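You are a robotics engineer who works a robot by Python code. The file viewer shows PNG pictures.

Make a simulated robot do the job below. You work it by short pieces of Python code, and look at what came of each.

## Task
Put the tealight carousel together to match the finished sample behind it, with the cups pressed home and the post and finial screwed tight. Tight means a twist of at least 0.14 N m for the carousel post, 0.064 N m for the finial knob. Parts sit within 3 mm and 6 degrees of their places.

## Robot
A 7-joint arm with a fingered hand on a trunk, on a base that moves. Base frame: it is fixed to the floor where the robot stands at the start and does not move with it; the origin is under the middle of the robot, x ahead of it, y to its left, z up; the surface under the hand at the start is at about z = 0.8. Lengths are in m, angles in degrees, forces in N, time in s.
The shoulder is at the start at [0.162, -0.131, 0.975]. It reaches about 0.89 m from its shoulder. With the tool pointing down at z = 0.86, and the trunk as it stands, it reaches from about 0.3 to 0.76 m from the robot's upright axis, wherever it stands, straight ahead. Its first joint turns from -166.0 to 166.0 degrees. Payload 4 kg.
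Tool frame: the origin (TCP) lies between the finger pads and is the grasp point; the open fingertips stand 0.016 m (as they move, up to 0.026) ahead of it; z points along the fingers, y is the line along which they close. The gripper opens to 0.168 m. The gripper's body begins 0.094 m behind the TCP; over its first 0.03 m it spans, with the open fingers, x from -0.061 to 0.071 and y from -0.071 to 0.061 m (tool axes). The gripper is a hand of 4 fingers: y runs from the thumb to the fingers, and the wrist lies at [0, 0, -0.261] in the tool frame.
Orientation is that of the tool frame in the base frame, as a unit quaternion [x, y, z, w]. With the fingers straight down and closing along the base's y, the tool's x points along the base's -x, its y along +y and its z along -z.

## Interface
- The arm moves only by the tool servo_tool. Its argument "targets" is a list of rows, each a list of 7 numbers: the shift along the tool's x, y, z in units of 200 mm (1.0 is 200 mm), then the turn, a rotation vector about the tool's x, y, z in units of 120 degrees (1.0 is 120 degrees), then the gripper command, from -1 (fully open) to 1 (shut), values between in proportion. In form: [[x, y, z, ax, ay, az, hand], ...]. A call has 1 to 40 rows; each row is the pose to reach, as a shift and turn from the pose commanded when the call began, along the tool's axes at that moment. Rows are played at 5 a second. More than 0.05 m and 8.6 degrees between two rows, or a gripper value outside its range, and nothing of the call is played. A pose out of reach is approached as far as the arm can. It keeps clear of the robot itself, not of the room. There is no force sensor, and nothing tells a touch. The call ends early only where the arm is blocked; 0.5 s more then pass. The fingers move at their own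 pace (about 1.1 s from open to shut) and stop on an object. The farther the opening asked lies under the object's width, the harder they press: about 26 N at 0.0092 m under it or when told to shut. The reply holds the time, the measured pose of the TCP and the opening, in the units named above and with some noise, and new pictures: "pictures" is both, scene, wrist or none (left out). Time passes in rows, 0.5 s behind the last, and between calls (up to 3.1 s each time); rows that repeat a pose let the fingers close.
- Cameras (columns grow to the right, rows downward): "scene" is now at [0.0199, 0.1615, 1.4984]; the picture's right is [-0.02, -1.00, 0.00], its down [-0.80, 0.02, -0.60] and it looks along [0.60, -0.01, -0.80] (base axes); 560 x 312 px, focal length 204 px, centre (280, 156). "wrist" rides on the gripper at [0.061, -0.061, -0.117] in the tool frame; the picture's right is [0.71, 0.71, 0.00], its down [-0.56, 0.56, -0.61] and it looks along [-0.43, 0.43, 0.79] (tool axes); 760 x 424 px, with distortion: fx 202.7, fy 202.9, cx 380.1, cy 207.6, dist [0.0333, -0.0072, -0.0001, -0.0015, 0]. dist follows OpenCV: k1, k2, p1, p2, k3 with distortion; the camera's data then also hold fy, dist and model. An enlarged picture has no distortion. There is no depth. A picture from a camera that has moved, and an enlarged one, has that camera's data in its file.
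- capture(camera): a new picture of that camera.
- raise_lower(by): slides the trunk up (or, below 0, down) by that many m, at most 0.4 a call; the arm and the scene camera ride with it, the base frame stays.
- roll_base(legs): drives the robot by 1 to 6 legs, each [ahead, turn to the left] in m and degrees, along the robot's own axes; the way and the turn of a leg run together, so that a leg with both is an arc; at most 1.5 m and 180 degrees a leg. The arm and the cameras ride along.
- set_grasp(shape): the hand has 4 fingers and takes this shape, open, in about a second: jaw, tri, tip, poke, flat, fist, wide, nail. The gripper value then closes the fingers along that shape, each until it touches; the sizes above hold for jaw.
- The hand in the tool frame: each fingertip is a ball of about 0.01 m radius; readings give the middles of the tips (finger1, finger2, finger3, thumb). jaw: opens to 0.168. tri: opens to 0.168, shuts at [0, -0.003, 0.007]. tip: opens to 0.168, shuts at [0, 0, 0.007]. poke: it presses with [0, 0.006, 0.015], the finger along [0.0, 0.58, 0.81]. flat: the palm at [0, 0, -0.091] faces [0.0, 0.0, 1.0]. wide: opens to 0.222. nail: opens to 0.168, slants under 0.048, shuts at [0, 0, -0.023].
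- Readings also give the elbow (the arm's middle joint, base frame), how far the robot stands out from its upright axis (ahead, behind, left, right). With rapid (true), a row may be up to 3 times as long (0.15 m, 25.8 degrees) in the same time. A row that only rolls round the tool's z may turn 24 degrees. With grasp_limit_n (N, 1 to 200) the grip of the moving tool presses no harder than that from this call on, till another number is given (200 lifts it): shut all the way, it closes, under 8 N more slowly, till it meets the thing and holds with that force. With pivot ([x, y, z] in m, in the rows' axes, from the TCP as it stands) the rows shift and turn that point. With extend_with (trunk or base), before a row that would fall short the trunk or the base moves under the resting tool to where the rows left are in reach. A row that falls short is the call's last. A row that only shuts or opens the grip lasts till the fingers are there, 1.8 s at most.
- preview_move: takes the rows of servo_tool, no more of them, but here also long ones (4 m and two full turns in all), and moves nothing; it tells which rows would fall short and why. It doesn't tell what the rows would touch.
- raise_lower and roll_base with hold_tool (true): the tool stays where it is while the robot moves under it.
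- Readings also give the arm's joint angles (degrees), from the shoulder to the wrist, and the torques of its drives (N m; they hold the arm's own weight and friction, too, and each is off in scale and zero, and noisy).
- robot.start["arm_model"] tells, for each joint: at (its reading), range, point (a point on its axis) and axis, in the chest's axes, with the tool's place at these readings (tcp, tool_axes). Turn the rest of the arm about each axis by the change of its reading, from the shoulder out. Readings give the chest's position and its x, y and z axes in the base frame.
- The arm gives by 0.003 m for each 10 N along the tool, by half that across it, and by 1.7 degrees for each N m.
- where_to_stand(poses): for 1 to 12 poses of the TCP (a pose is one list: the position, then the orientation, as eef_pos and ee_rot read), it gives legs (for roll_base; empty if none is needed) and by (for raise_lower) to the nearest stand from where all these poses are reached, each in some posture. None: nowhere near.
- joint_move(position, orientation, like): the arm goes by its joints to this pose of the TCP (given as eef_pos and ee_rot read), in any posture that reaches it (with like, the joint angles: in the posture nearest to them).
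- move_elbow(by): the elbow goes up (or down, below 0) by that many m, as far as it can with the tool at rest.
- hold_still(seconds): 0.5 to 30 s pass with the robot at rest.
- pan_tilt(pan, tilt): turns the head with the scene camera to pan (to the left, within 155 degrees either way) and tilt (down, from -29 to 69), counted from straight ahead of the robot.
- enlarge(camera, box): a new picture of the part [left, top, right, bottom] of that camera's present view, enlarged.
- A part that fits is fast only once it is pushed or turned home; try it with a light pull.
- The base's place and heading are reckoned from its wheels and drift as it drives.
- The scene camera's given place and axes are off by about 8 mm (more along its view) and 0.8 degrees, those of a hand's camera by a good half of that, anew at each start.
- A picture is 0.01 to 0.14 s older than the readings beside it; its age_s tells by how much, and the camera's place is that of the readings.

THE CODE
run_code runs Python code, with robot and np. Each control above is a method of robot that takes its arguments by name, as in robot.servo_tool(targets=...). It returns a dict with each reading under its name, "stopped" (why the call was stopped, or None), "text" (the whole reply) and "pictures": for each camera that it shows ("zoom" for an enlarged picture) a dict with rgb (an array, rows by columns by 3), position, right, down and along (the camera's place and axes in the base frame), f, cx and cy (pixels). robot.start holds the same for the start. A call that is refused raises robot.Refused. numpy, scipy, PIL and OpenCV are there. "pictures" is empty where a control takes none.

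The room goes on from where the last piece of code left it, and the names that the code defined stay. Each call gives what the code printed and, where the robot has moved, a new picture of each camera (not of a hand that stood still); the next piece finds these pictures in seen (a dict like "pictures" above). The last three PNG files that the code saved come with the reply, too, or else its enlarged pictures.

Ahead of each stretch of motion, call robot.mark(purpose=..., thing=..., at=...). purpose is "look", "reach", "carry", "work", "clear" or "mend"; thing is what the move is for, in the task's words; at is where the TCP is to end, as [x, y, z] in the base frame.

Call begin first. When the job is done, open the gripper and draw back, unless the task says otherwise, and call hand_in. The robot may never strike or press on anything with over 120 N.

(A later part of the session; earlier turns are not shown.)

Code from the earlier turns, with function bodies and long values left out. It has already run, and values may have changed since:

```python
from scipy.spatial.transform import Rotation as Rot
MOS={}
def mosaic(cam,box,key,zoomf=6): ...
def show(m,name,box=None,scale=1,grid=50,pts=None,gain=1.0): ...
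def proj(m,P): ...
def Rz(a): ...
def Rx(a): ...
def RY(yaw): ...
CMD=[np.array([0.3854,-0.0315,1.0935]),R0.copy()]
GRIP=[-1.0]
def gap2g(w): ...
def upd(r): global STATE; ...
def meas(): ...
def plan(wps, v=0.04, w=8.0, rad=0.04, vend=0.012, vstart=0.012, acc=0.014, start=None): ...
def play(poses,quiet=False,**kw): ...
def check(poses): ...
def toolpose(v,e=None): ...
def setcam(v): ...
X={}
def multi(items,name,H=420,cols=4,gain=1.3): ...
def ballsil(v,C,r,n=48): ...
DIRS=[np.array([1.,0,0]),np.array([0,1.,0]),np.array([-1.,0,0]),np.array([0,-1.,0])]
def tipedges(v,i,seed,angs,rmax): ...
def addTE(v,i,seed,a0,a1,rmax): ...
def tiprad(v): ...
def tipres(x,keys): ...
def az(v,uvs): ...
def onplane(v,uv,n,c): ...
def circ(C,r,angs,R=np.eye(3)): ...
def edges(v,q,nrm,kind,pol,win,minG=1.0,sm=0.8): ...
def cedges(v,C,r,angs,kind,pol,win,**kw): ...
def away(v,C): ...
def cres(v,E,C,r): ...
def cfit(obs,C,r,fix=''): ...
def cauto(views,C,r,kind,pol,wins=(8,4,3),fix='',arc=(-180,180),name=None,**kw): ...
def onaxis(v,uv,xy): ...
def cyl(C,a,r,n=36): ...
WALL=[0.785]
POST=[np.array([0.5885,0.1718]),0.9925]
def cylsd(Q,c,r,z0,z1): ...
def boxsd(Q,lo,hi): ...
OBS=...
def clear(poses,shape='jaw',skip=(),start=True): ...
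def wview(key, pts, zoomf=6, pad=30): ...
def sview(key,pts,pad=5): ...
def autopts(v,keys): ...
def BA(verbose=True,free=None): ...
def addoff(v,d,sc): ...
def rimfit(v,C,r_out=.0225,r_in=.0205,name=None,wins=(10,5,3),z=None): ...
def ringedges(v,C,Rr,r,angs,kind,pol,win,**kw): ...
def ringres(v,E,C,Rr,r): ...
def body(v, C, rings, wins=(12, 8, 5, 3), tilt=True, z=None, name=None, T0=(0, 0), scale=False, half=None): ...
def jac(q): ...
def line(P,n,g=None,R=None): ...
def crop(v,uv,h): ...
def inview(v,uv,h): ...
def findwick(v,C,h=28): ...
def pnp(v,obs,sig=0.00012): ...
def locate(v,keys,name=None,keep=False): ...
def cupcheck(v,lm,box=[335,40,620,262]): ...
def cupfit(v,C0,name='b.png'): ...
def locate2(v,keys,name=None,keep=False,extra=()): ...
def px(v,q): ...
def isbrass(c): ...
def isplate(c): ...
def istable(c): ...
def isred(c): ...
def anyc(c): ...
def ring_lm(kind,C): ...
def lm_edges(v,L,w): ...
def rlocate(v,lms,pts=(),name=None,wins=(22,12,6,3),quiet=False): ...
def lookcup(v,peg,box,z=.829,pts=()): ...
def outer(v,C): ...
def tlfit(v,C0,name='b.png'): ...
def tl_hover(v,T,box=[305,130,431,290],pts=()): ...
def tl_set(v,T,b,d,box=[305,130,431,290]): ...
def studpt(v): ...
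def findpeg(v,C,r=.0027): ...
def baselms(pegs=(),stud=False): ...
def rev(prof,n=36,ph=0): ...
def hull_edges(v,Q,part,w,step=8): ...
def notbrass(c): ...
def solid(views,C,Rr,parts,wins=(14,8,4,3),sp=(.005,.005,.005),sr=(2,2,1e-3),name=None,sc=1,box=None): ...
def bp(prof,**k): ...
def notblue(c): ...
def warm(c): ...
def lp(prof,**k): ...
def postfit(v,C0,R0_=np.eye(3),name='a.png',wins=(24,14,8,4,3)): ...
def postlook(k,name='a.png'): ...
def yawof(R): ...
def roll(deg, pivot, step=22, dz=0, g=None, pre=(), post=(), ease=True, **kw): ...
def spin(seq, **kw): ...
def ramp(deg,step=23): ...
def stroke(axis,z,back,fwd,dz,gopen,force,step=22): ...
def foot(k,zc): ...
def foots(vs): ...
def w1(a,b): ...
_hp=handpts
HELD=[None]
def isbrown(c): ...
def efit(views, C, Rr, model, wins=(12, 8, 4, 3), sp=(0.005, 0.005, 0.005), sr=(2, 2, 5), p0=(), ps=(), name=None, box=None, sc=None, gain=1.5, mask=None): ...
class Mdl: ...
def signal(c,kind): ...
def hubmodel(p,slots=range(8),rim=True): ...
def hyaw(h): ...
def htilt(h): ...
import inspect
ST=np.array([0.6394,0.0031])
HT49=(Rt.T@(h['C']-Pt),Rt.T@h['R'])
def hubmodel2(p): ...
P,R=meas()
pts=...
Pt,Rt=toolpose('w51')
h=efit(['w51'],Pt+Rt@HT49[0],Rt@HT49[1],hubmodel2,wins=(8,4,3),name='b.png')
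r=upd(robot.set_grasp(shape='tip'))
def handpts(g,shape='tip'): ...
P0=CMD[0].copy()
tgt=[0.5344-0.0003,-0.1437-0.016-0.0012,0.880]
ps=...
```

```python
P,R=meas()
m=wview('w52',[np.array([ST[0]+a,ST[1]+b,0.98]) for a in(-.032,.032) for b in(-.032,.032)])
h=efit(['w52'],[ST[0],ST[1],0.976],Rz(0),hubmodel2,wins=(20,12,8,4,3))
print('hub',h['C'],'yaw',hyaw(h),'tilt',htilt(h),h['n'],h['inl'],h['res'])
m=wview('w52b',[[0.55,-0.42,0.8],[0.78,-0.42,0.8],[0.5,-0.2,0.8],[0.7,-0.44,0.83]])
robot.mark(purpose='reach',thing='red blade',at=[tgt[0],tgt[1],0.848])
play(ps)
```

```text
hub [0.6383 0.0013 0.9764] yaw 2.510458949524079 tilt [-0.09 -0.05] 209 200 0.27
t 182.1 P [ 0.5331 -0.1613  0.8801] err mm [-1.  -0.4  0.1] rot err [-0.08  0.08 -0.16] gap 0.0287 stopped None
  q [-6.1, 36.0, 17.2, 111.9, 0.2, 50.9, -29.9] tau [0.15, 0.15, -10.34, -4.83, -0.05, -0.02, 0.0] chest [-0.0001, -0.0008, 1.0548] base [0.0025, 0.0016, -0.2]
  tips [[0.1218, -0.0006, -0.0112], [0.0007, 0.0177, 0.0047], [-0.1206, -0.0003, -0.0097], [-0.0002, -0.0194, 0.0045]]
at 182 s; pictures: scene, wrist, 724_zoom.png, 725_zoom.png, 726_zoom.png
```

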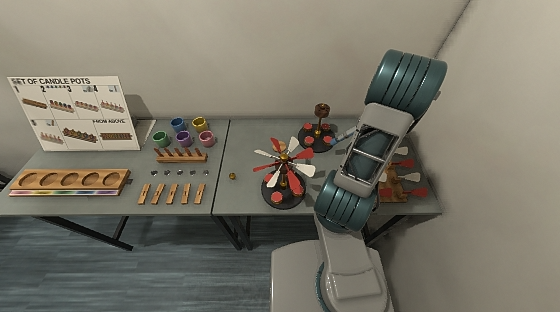

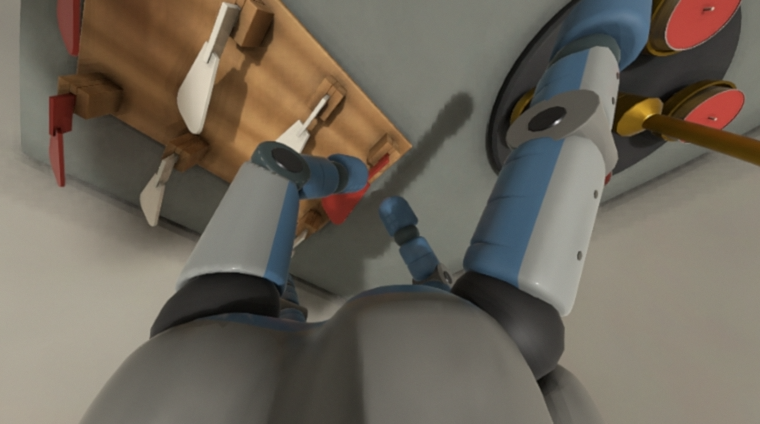

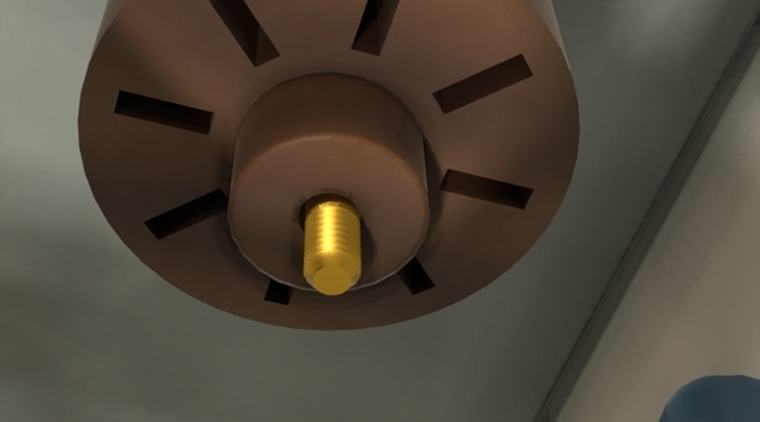

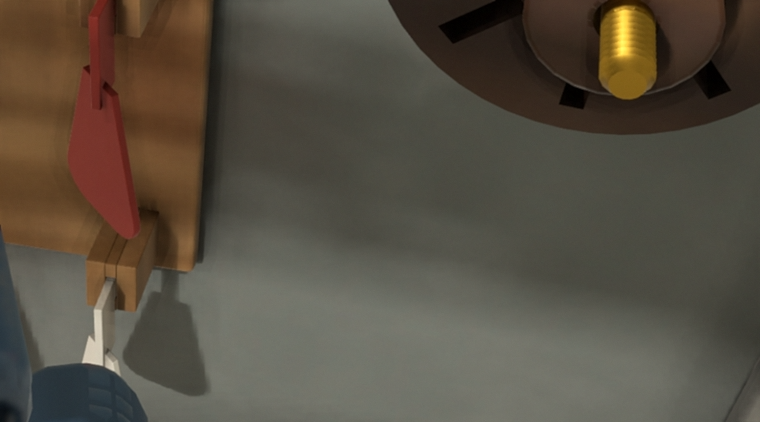

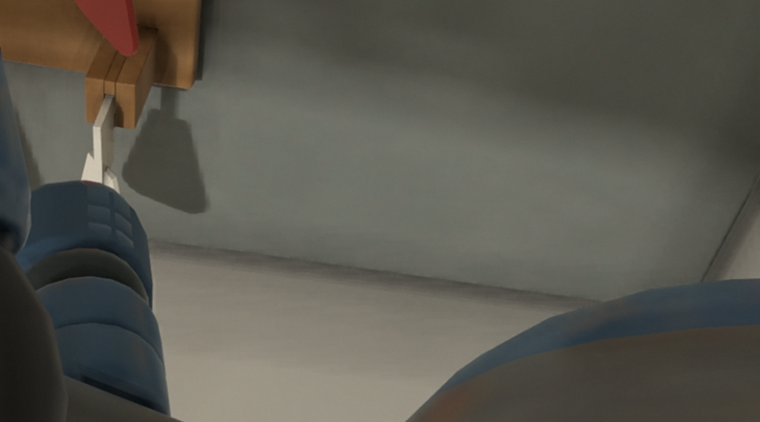

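```python
P,R=meas()
m=wview('w53',[[0.5344+a,-0.16+b,z] for a in(-.03,.03) for b in(-.05,.03) for z in(0.81,0.88)])
show('w53','a.png',scale=min(2,1100/max(m['rgb'].shape[:2])),grid=50,gain=1.4,pts=proj('w53',[X['L4in']]))
m=wview('w53b',[[0.3,-0.42,0.8],[0.45,-0.42,0.8],[0.33,-0.27,0.85],[0.45,-0.27,0.85]])
show('w53b','b.png',scale=min(2,1300/max(m['rgb'].shape[:2])),grid=100,gain=1.3,pts=proj('w53b',[[x,-0.42,0.8] for x in np.arange(.28,.5,.01)]))
s=mosaic('scene',[380,0,480,130],'s53');setcam('s53')
show('s53','c.png',scale=1.3,grid=100,gain=1.2,pts=proj('s53',[[0.780,-0.42,z] for z in np.arange(.8,1.5,.02)]))
```

```text
at 182 s; pictures: a.png, b.png, c.png
```

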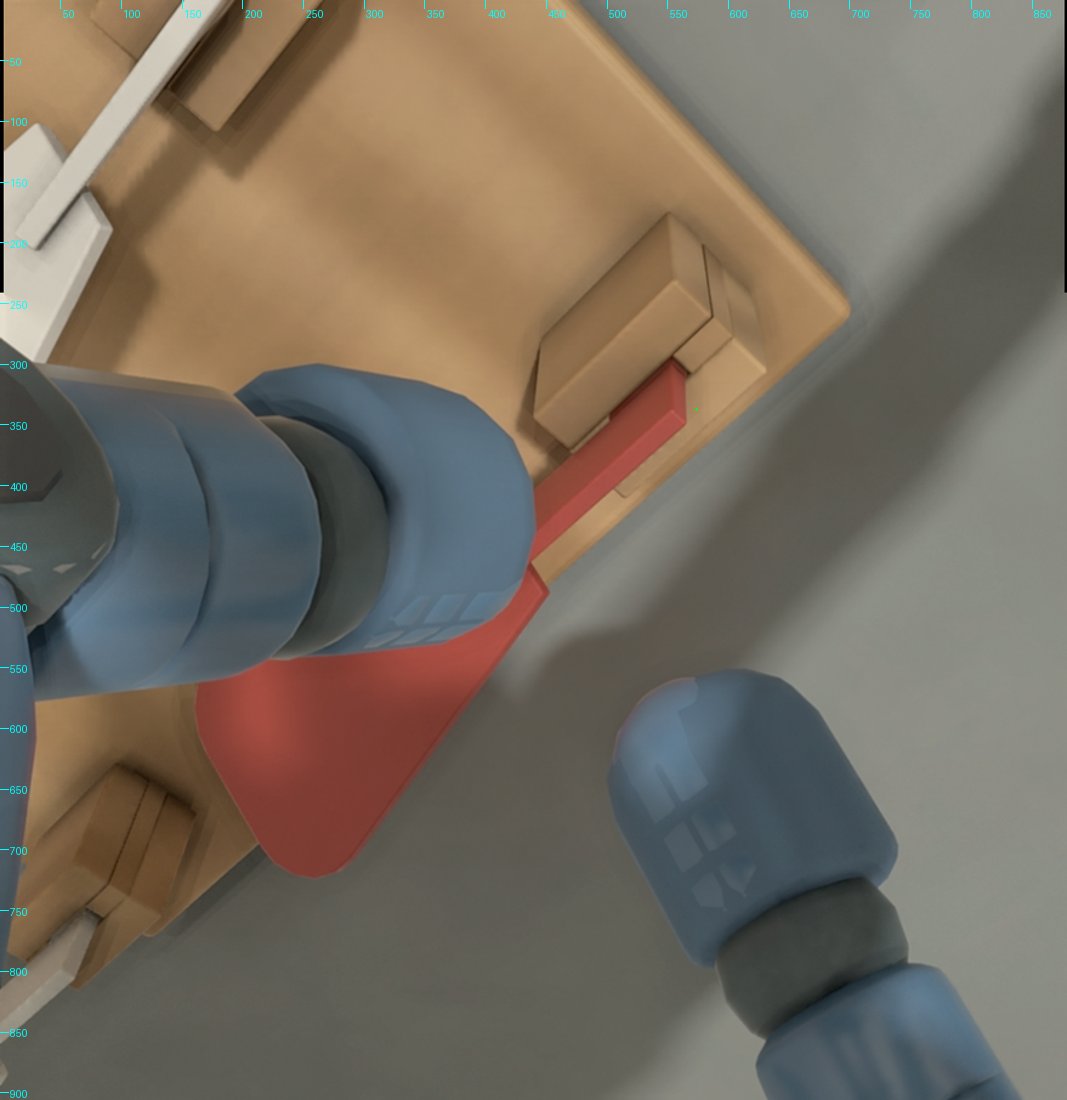

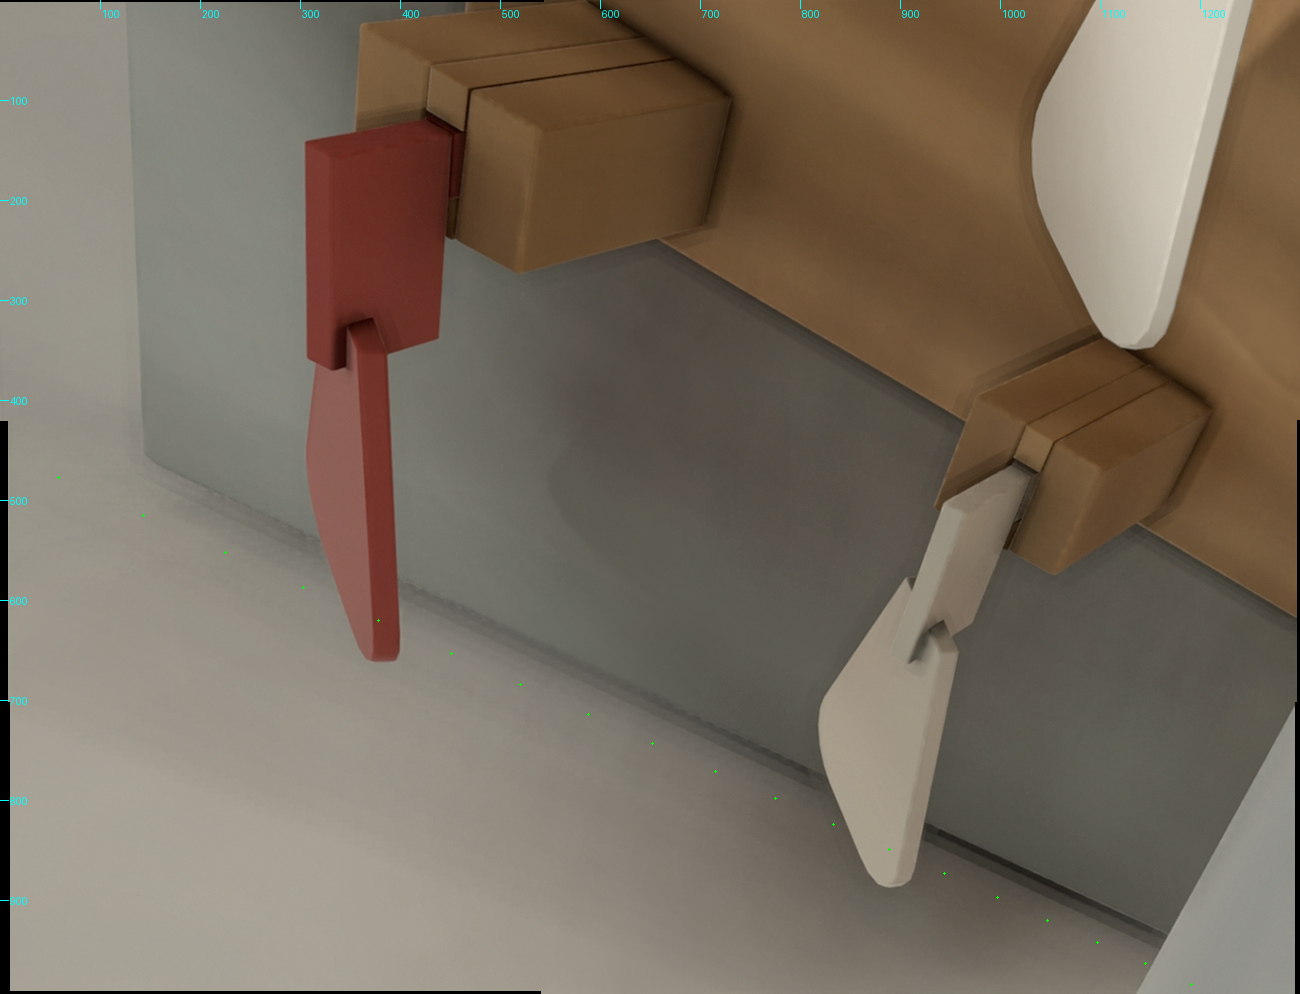

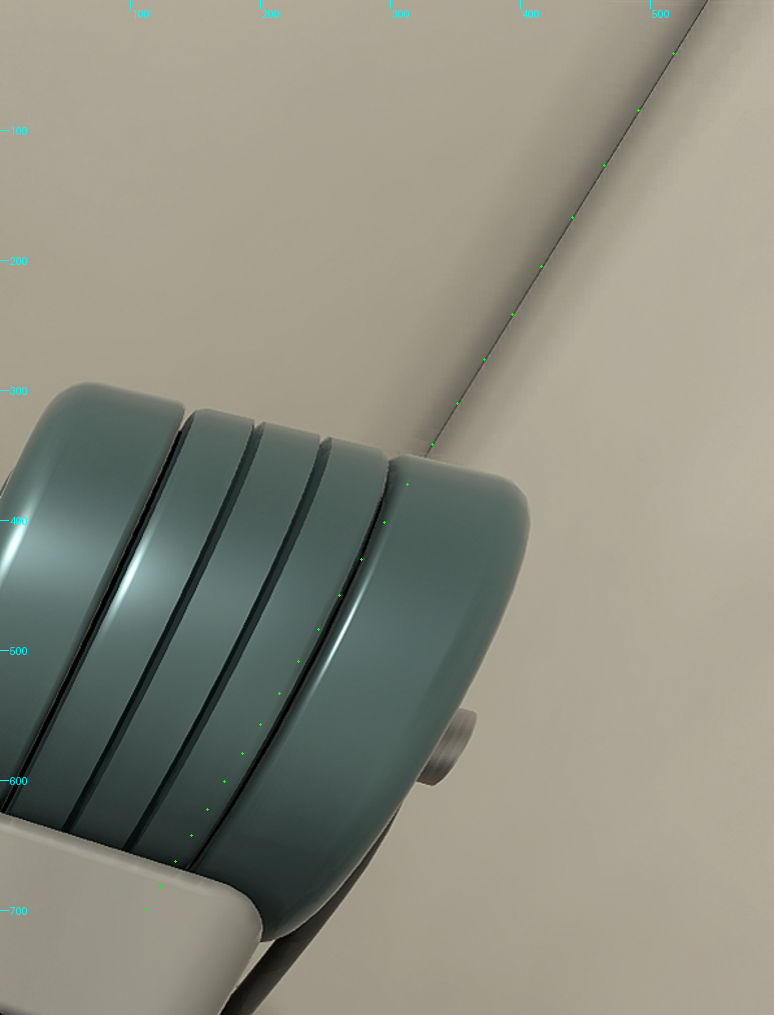

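```python
m=wview('w53c',[[x,y,z] for x in(0.39,0.49) for y in(-.135,-.235) for z in(0.83,0.855)])
show('w53c','a.png',scale=min(2,1200/max(m['rgb'].shape[:2])),grid=100,gain=1.1)
print(m['rgb'].shape)
```

```text
(1210, 1404, 3)
at 182 s; pictures: a.png
```

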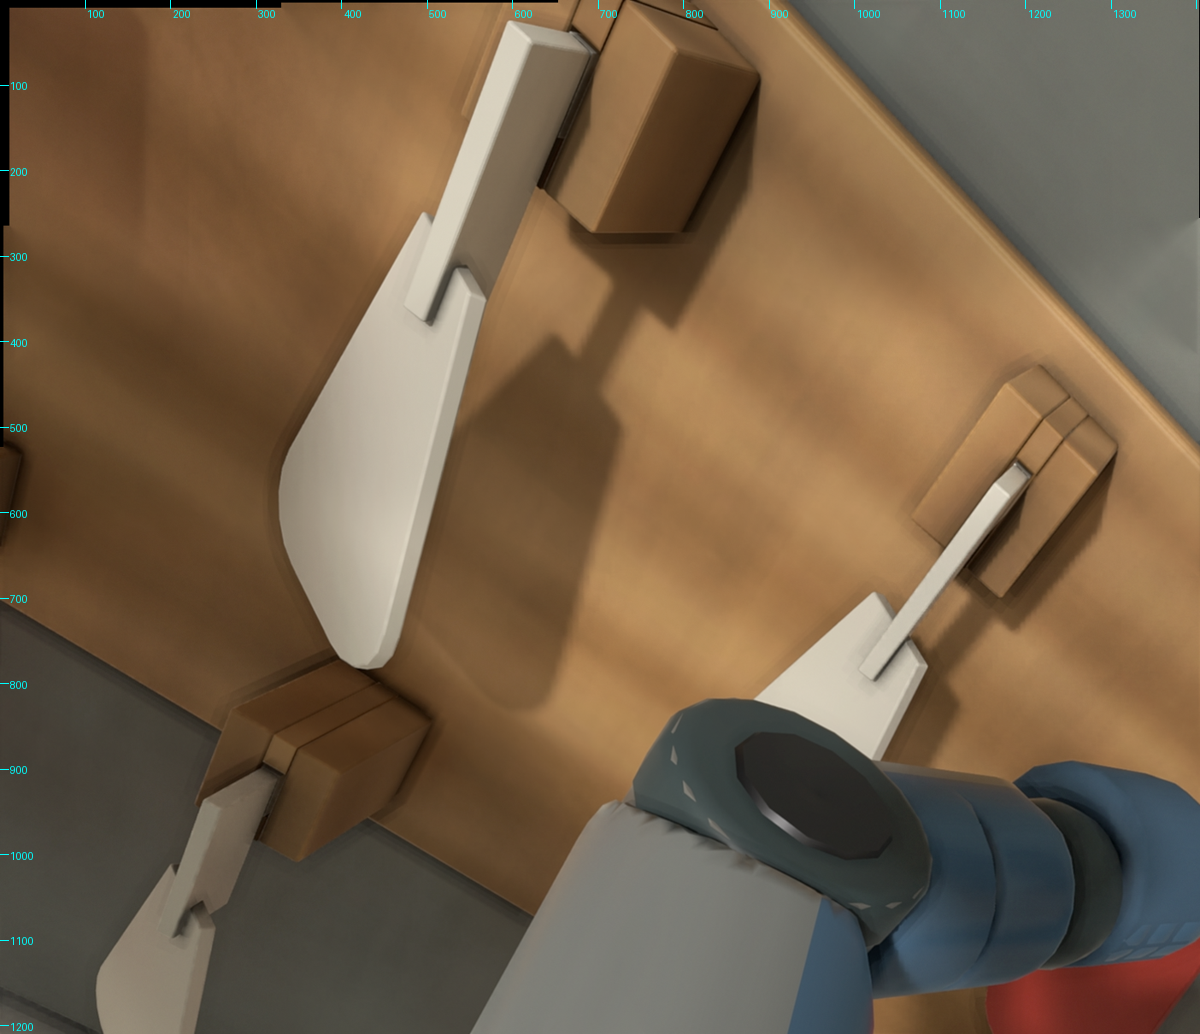

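```python
from scipy.spatial import ConvexHull
# blade frame: origin top of the stem's inner end, x outward, z up
BP=dict(t=.0026,Ls=.035,Hs=.012,s0=.027,w0=.007,s1=.0855,w1=.020,tilt=40e-3,tp=.0028,rc=.008,zc=-.006,tl=.010,td=.012,ch=0.,t0=0.)
def prism(poly,ax_u,ax_v,ax_n,O,th):
    poly=np.array(poly);B=O+poly[:,:1]*ax_u+poly[:,1:]*ax_v;n=len(poly);c=poly.mean(0)
    E=[];N=[]
    for i in range(n):
        d=poly[(i+1)%n]-poly[i];nn=np.array([d[1],-d[0]])/(np.linalg.norm(d)+1e-12)
        if nn@(poly[i]-c)<0: nn=-nn
        N.append(nn[0]*ax_u+nn[1]*ax_v)
    for i in range(n):
        for sg in(1,-1): E.append((B[i]+sg*th/2*ax_n,B[(i+1)%n]+sg*th/2*ax_n,sg*ax_n,N[i]))
        E.append((B[i]+th/2*ax_n,B[i]-th/2*ax_n,N[i-1],N[i]))
    F=[(N[i],N[i]@B[i]) for i in range(n)]+[(sg*ax_n,sg*ax_n@O+th/2) for sg in(1,-1)]
    return E,F
def bparts(b,tang=True):
    ex,ey,ez=np.eye(3)
    P={'stem':prism([[0,0],[b['Ls'],0],[b['Ls'],-b['Hs']],[0,-b['Hs']]],ex,ez,ey,np.zeros(3),b['t'])}
    a=np.radians(b['tilt']*1000);v=np.array([0,np.cos(a),np.sin(a)]);n=np.array([0,-np.sin(a),np.cos(a)])
    al=np.arctan2(b['w1']-b['w0'],b['s1']-b['s0']);rc=b['rc'];cx=b['s1']-rc;cy=b['w0']+(cx-b['s0'])*np.tan(al)-rc/np.cos(al)
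    arc=[[cx+rc*np.cos(q),cy+rc*np.sin(q)] for q in np.linspace(np.pi/2+al,0,4)]
    P['pad']=prism([[b['s0'],b['w0']]]+arc+[[p[0],-p[1]] for p in arc[::-1]]+[[b['s0'],-b['w0']]],ex,v,n,np.array([0,0,b['zc']]),b['tp'])
    if tang: P['tang']=prism([[b['t0'],-b['Hs']],[b['t0']+b['tl'],-b['Hs']],[b['t0']+b['tl'],-b['Hs']-b['td']],[b['t0'],-b['Hs']-b['td']]],ex,ez,ey,np.zeros(3),b['t'])
    return P
def hidden(Q,cam,F,eps=2e-4):
    d=cam-Q;lo=np.zeros(len(Q));hi=np.ones(len(Q))
    for n,c in F:
        a=Q@n-c+eps;b=d@n
        with np.errstate(all='ignore'): t=-a/b
        hi=np.where(b>0,np.minimum(hi,t),hi);lo=np.where(b<0,np.maximum(lo,t),lo)
    return lo<hi
def iswhite(c): return (c.max(1)>60)&(c[:,0]-c[:,2]<0.36*c[:,0])&(c[:,2]-c[:,0]<8)
def isredb(c): return (c[:,0]-c[:,1]>0.28*c[:,0])&(c[:,1]-c[:,2]<0.14*c[:,0]+2)
def bmodel(v,C,R,col,free=(),tang=False,parts=('stem','pad','tang'),crease=True,sp=.0012):
    cam=R.T@(MOS[v]['position']-C);P0=bparts(BP,tang);sel=[]
    for k,(E,F) in P0.items():
        if k not in parts: continue
        for j,(A,B,n1,n2) in enumerate(E):
            Mid=(A+B)/2;u=(cam-Mid)/np.linalg.norm(cam-Mid);f1,f2=n1@u,n2@u
            if max(f1,f2)<=0.03: continue
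            sil=min(f1,f2)<=0.03
            if not sil and (not crease or n1@n2>.5 or min(f1,f2)<.25): continue
            L=np.linalg.norm(B-A);n=max(1,int(L/(sp*(2 if k=='pad' else 1))));ts=(np.arange(n)+.5)/n;ts=.5+(ts-.5)*max(0,1-.0008/L);Q=A+ts[:,None]*(B-A);ok=np.ones(n,bool)
            if k!='pad' and abs(A[2]+BP['Hs'])<1e-6 and abs(B[2]+BP['Hs'])<1e-6:
                ok&=(Q[:,0]>BP['t0']+BP['tl']+.0005)&(k=='stem')
            for k2,(E2,F2) in P0.items():
                if k2!=k: ok&=~hidden(Q,cam,F2,-3e-4)
            if ok.any(): sel.append((k,j,ts[ok],sil))
    inside=isredb if col=='red' else iswhite
    def model(p):
        b=dict(BP,**dict(zip(free,p)));P=bparts(b,tang);M=Mdl()
        for k,j,ts,sil in sel:
            A,B,n1,n2=P[k][0][j];T=(B-A)/np.linalg.norm(B-A)
            if sil: g=dict(kind='redn' if col=='red' else 'B',pol=-1 if col=='red' else 0,ins=inside,out=notblue,d=3,minG=1.5)
            else: g=dict(kind='log',pol=0,ins=inside,out=inside,d=3,minG=1.0,wmax=4)
            M.add(A+ts[:,None]*(B-A),T,n1+n2,**g)
        return M.out()
    return model
_sig2=signal
def signal(c,kind):
    if kind=='redn':
        c=c.astype(np.float32);return c[...,0]-1.6*c[...,1]+.6*c[...,2]
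    return _sig2(c,kind)
def bfit(v,C,R,col,free=(),ps=None,tang=False,wins=(16,10,6,4,3),sp=(.003,.003,.003),sr=(3,3,3),name=None,parts=('stem','pad','tang'),views=None,**kw):
    md=bmodel(v,C,R,col,free,tang,parts)
    return efit(views or [v],C,R,md,wins=wins,sp=sp,sr=sr,p0=[BP[k] for k in free],ps=ps or [.003]*len(free),name=name,**kw)
def brot(b,yaw=-90): return np.round(np.degrees(Rot.from_matrix(b['R']@Rz(yaw).T).as_rotvec()),2)
off=np.array([-0.0005,-0.0015,0])
fr=('t','Ls','Hs','s0','w0','s1','w1','tilt','tp','rc','zc')
b=bfit('w53c',X['L2in']+off,Rz(-90),'white',free=fr,wins=(40,25,16,10,6,4,3),sp=(.003,.003,.0002),sr=(.3,.3,1),name='a.png')
print(b['C'],brot(b),dict(zip(fr,np.round(b['p']*1000,2))),b['n'],b['inl'],b['res'])
```

```text
[ 0.4098 -0.145   0.8444] [0.23 0.09 0.59] {'t': np.float64(2.48), 'Ls': np.float64(34.35), 'Hs': np.float64(11.52), 's0': np.float64(26.73), 'w0': np.float64(6.8), 's1': np.float64(82.64), 'w1': np.float64(20.06), 'tilt': np.float64(40.95), 'tp': np.float64(1.99), 'rc': np.float64(9.05), 'zc': np.float64(-3.45)} 149 143 0.14
at 182 s; pictures: a.png
```

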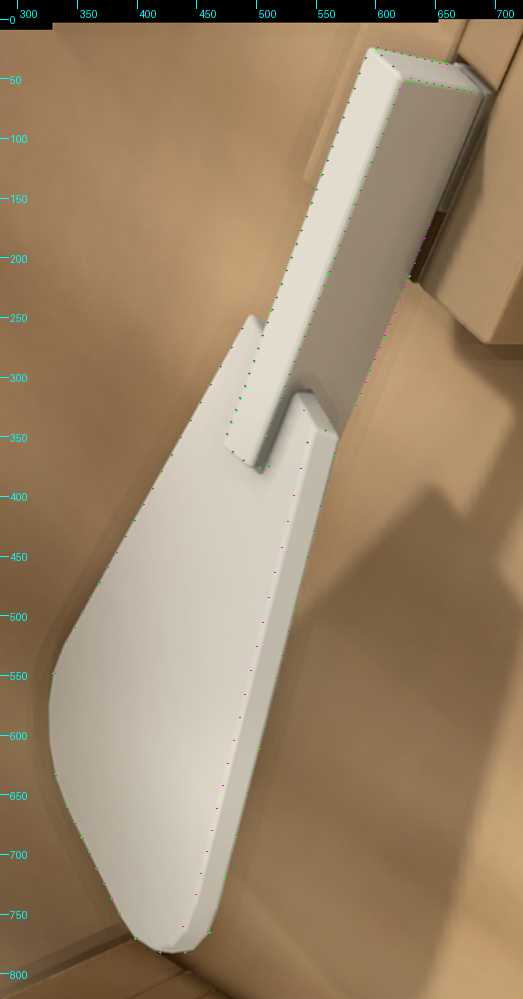

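```python
BP.update(t=.0026,Ls=.0347,Hs=.0118,s0=.027,w0=.007,s1=.085,w1=.0205,tilt=40e-3,tp=.0024,rc=.009,zc=-.006)
for v,C,col,nm in(('w53b',[0.3489,-0.2688,0.8442],'red','a.png'),('w53b',[0.4103,-0.2688,0.8442],'white','b.png')):
    b=bfit(v,np.array(C)+off,Rz(-90),col,free=fr,ps=[.001]*len(fr),wins=(30,20,12,6,4,3),sp=(.002,.002,.001),sr=(.5,.5,1),name=nm)
    print(b['C'],brot(b),{k:float(x) for k,x in zip(fr,np.round(b['p']*1000,2))},b['n'],b['inl'],b['res'])
b=bfit('w53c',X['L2in']+off,Rz(-90),'white',free=fr,ps=[.001]*(len(fr)-1)+[1e-5],wins=(40,25,16,10,6,4,3),sp=(.003,.003,.0002),sr=(.3,.3,1),name='c.png')
print(b['C'],brot(b),{k:float(x) for k,x in zip(fr,np.round(b['p']*1000,2))},b['n'],b['inl'],b['res'])
```

```text
[ 0.3471 -0.2704  0.8437] [0.96 0.15 0.52] {'t': 2.29, 'Ls': 34.45, 'Hs': 11.83, 's0': 26.87, 'w0': 7.11, 's1': 83.88, 'w1': 19.84, 'tilt': 40.09, 'tp': 2.0, 'rc': 9.72, 'zc': -3.85} 141 127 0.12
[ 0.4091 -0.2707  0.8437] [0.78 0.04 0.2 ] {'t': 2.3, 'Ls': 34.89, 'Hs': 12.28, 's0': 27.13, 'w0': 7.0, 's1': 83.72, 'w1': 19.99, 'tilt': 40.26, 'tp': 1.96, 'rc': 9.34, 'zc': -4.23} 155 149 0.14
[ 0.4086 -0.145   0.8445] [ 0.1  -0.17  0.7 ] {'t': 0.07, 'Ls': 34.34, 'Hs': 11.8, 's0': 27.76, 'w0': 7.22, 's1': 84.93, 'w1': 20.4, 'tilt': 40.16, 'tp': 1.63, 'rc': 9.56, 'zc': -6.0} 134 128 0.27
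at 182 s; pictures: a.png, b.png, c.png
```

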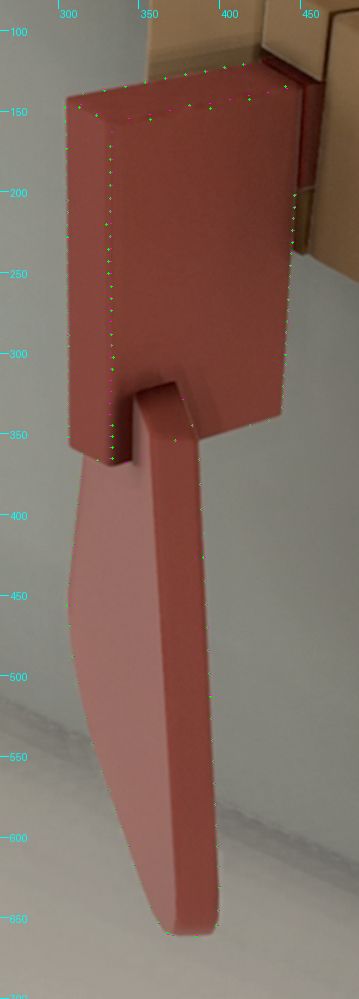

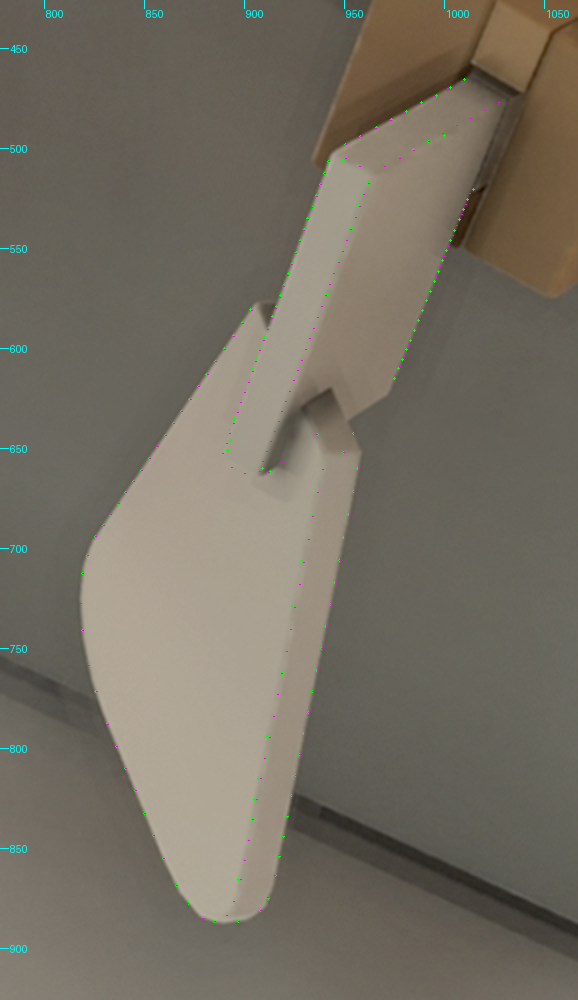

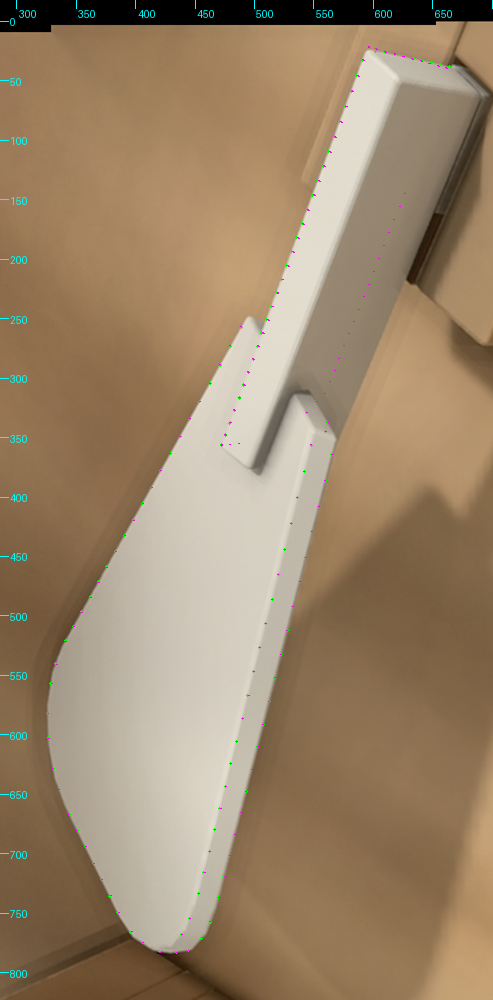

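```python
BP.update(t=.0024,Ls=.0348,Hs=.012,s0=.027,w0=.007,s1=.0835,w1=.020,tilt=40e-3,tp=.002,rc=.0095,zc=-.004)
for v,C,col,nm in(('w53',X['L4in'],'red','a.png'),('w53c',X['L3in'],'white','b.png'),('w53c',X['L2in'],'white',None),('w53b',[0.3489,-0.2688,0.8442],'red',None),('w53b',[0.4103,-0.2688,0.8442],'white',None)):
    b=bfit(v,np.array(C)+off,Rz(-90),col,wins=(24,16,10,6,4,3),sp=(.003,.003,.001),sr=(1,1,1),name=nm)
    print(np.round(C,4),b['C'],np.round(1000*(b['C']-C),1),brot(b),b['n'],b['inl'],b['res'],b['sd'])
```

```text
[ 0.5344 -0.1437  0.8441] [ 0.5337 -0.1456  0.8438] [-0.7 -1.9 -0.3] [ 0.3  -0.72 -0.68] 129 122 0.34 [0.26 0.2  0.72 0.35 0.32 0.13]
[ 0.4724 -0.1438  0.8442] [ 0.4714 -0.1455  0.8436] [-0.9 -1.7 -0.6] [ 0.85 -0.36  0.22] 79 67 0.25 [0.05 0.29 0.81 0.42 0.31 0.08]
[ 0.4103 -0.144   0.8444] [ 0.41   -0.1449  0.8449] [-0.3 -0.9  0.4] [0.65 0.03 0.32] 152 130 0.54 [0.26 0.16 0.58 0.27 0.1  0.13]
[ 0.3489 -0.2688  0.8442] [ 0.3457 -0.2723  0.8421] [-3.2 -3.5 -2.1] [0.51 0.14 0.8 ] 148 123 0.62 [0.46 0.58 0.54 0.19 0.08 0.18]
[ 0.4103 -0.2688  0.8442] [ 0.409  -0.271   0.8434] [-1.3 -2.2 -0.8] [ 0.75 -0.15  0.26] 171 144 0.24 [0.24 0.58 0.53 0.16 0.11 0.09]
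at 182 s; pictures: a.png, b.png
```

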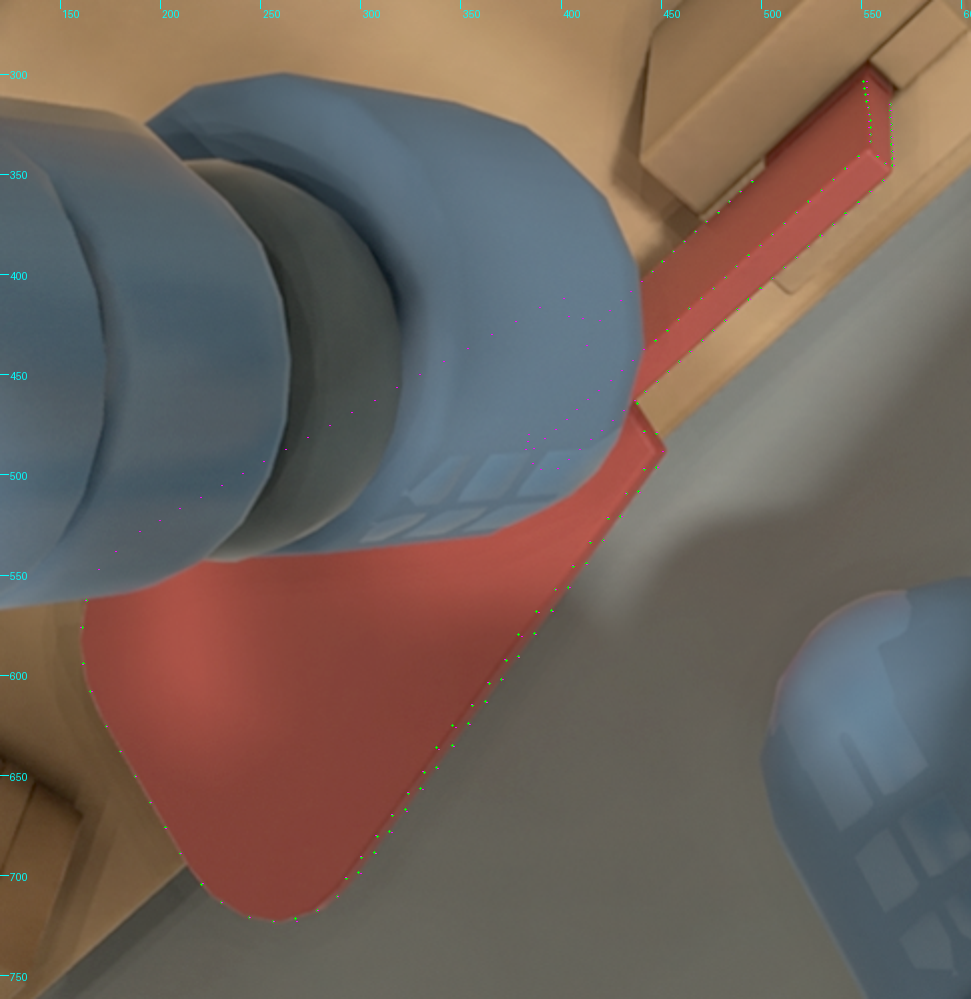

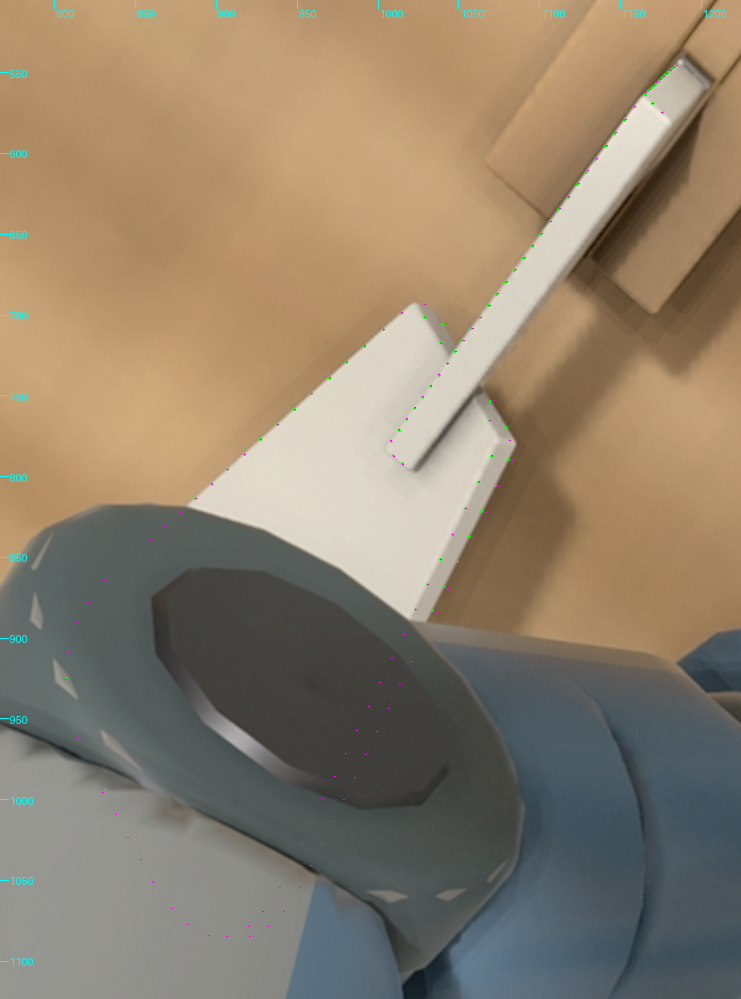

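```python
RT=lambda tilt,yaw=-90: Rx(tilt)@RY(yaw)
print(Rx(10))
play(plan([([0.5343,-0.1616,0.8478],RT(-3),gap2g(0.014))],v=0.015,vend=0.005))
P,R=meas()
m=wview('w54',[[0.5337+a,-0.1456+b,z] for a in(-.025,.025) for b in(-.085,.015) for z in(0.83,0.86)])
b=bfit('w54',np.array([0.5337,-0.1456,0.8438]),Rz(-90),'red',wins=(16,10,6,4,3),sp=(.003,.003,.001),sr=(1,1,1),name='a.png')
print(b['C'],brot(b),b['n'],b['inl'],b['res'],b['sd'],'in tool',R.T@(b['C']-P))
show('w54','b.png',scale=min(2,1100/max(m['rgb'].shape[:2])),gain=1.3,grid=100,pts=proj('w54',[P+R@[0,y,.007] for y in(-.017,.017)]))
```

```text
[[ 1.      0.      0.    ]
 [ 0.      0.9848 -0.1736]
 [ 0.      0.1736  0.9848]]
t 183.3 P [ 0.5326 -0.1616  0.8491] err mm [-1.7  0.   1.3] rot err [-0.16  0.24 -0.17] gap 0.0175 stopped None
  q [-7.5, 35.4, 20.7, 114.7, 3.8, 43.3, -30.4] tau [0.25, 0.07, -11.02, -4.61, 0.23, 0.0, -0.02] chest [-0.0001, -0.0007, 1.0548] base [0.0025, 0.0016, -0.2]
  tips [[0.1218, -0.0006, -0.0112], [0.0001, 0.0095, 0.0019], [-0.1214, -0.0007, -0.0118], [0.0003, -0.0114, 0.0035]]
[ 0.5336 -0.1453  0.8439] [-0.61 -2.22 -1.48] 118 106 0.41 [0.3  0.26 0.63 0.3  0.33 0.14] in tool [0.0166 0.0009 0.0042]
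at 183 s; pictures: scene, wrist, a.png, b.png
```

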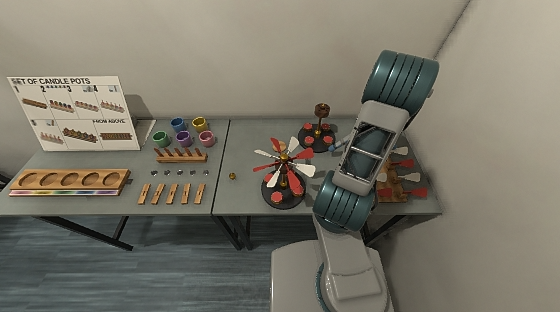

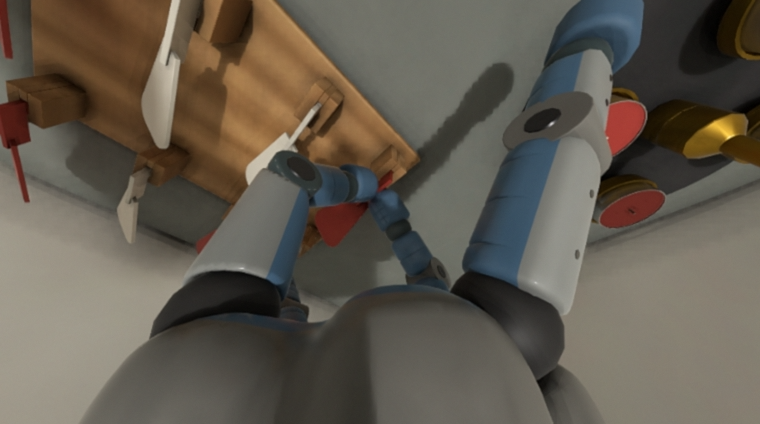

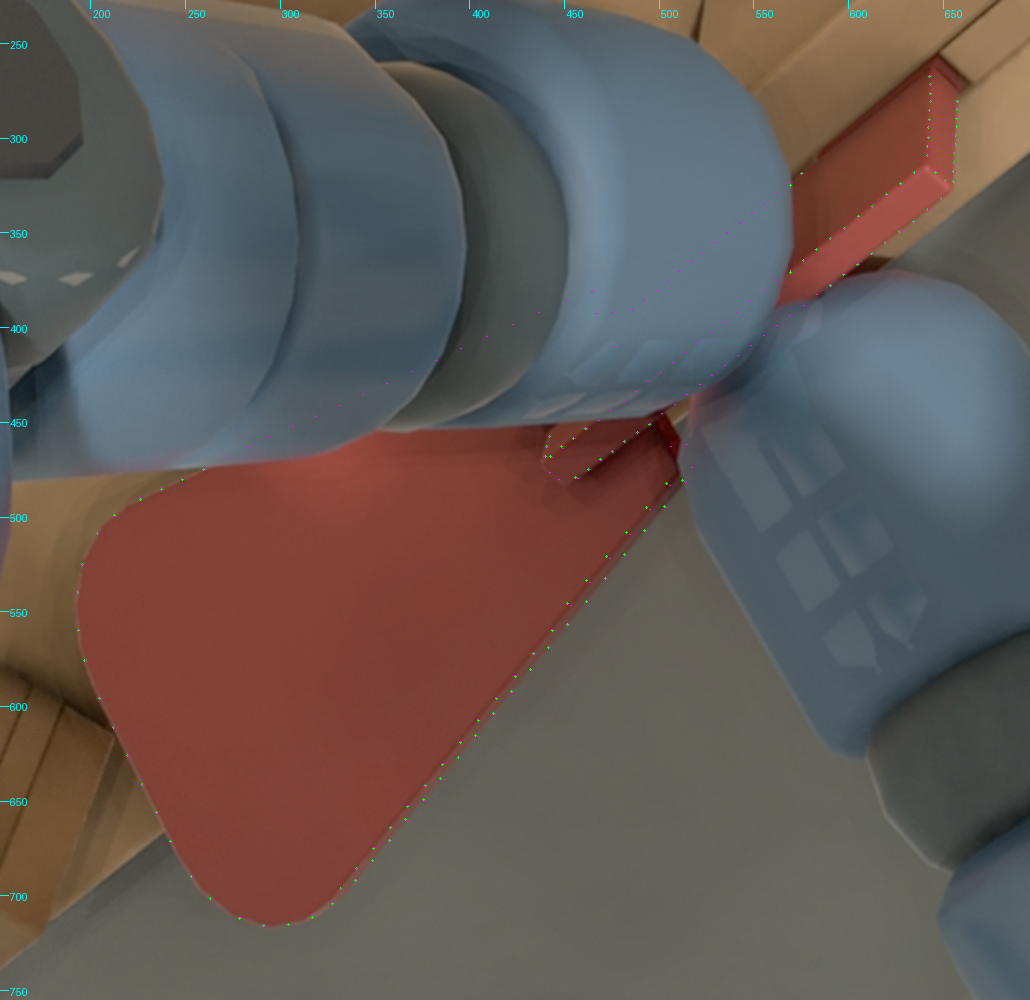

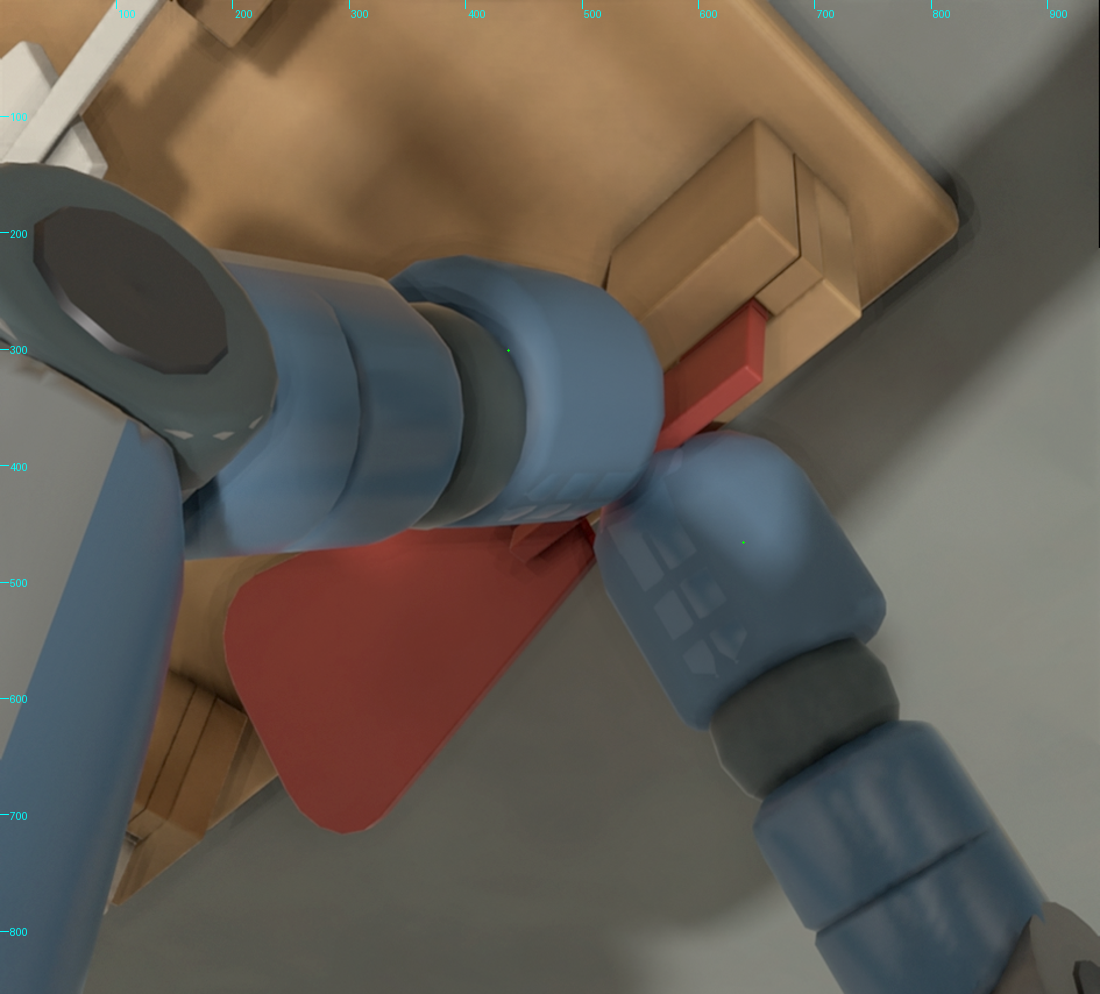

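```python
def ballpts(v,c,r,n=72):
    o=MOS[v]['position'];d=(c-o);L=np.linalg.norm(d);d/=L;a=np.cross(d,[0,0,1.]);a/=np.linalg.norm(a);b=np.cross(d,a);q=np.linspace(0,2*np.pi,n)[:,None]
    return proj(v,c-d*r*r/L+r*np.sqrt(1-(r/L)**2)*(np.cos(q)*a+np.sin(q)*b))
it=[]
for v in('w53','w54'):
    Pt,Rt=toolpose(v);tp=np.array(MOS[v]['state']['fingertips'])
    it.append((v,proj(v,Pt+Rt@[0,0,.005]),300,[np.vstack([ballpts(v,Pt+Rt@tp[i],.01) for i in(1,3)])]))
Pt,Rt=toolpose('w51');tp=np.array(MOS['w51']['state']['fingertips'])
it.append(('w51',proj('w51',Pt+Rt@[0,0,.005]),440,[np.vstack([ballpts('w51',Pt+Rt@tp[i],.01) for i in range(4)])]))
multi(it,'a.png',H=750,cols=2)
print(robot.start['text'][:3000])
```

```text
time: 0.0
eef_pos: [0.3852, -0.0315, 1.0929]
ee_rot: [0.0, 1.0, 0.0, 0.0]
finger_gap: 0.1683
shape: jaw
fingertips: [[0.0927, 0.0001, 0.0067], [0.0, 0.093, 0.0064], [-0.0922, 0.0004, 0.0074], [0.0, -0.0932, 0.0073]]
joint angles: [52.2, -61.9, -11.7, 101.7, -54.2, 90.0, -26.1]
joint torques: [0.44, -0.02, -5.03, -5.57, -0.01, 0.05, -0.02]
elbow: [0.1414, -0.135, 1.3188]
trunk travel left (down, up): [-0.539, 0.051]
robot x, y, heading: [0.0025, 0.0016, -0.2]
stands out: [0.49, 0.255, 0.267, 0.267]
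chest position: [0.0005, 0.0003, 1.0542]
chest axes: [[1.0, 0.0, 0.0], [0.0, 1.0, 0.0], [0.0, 0.0, 1.0]]
head pan, tilt: [-1.1, 53.4]
at 183 s; pictures: a.png
```

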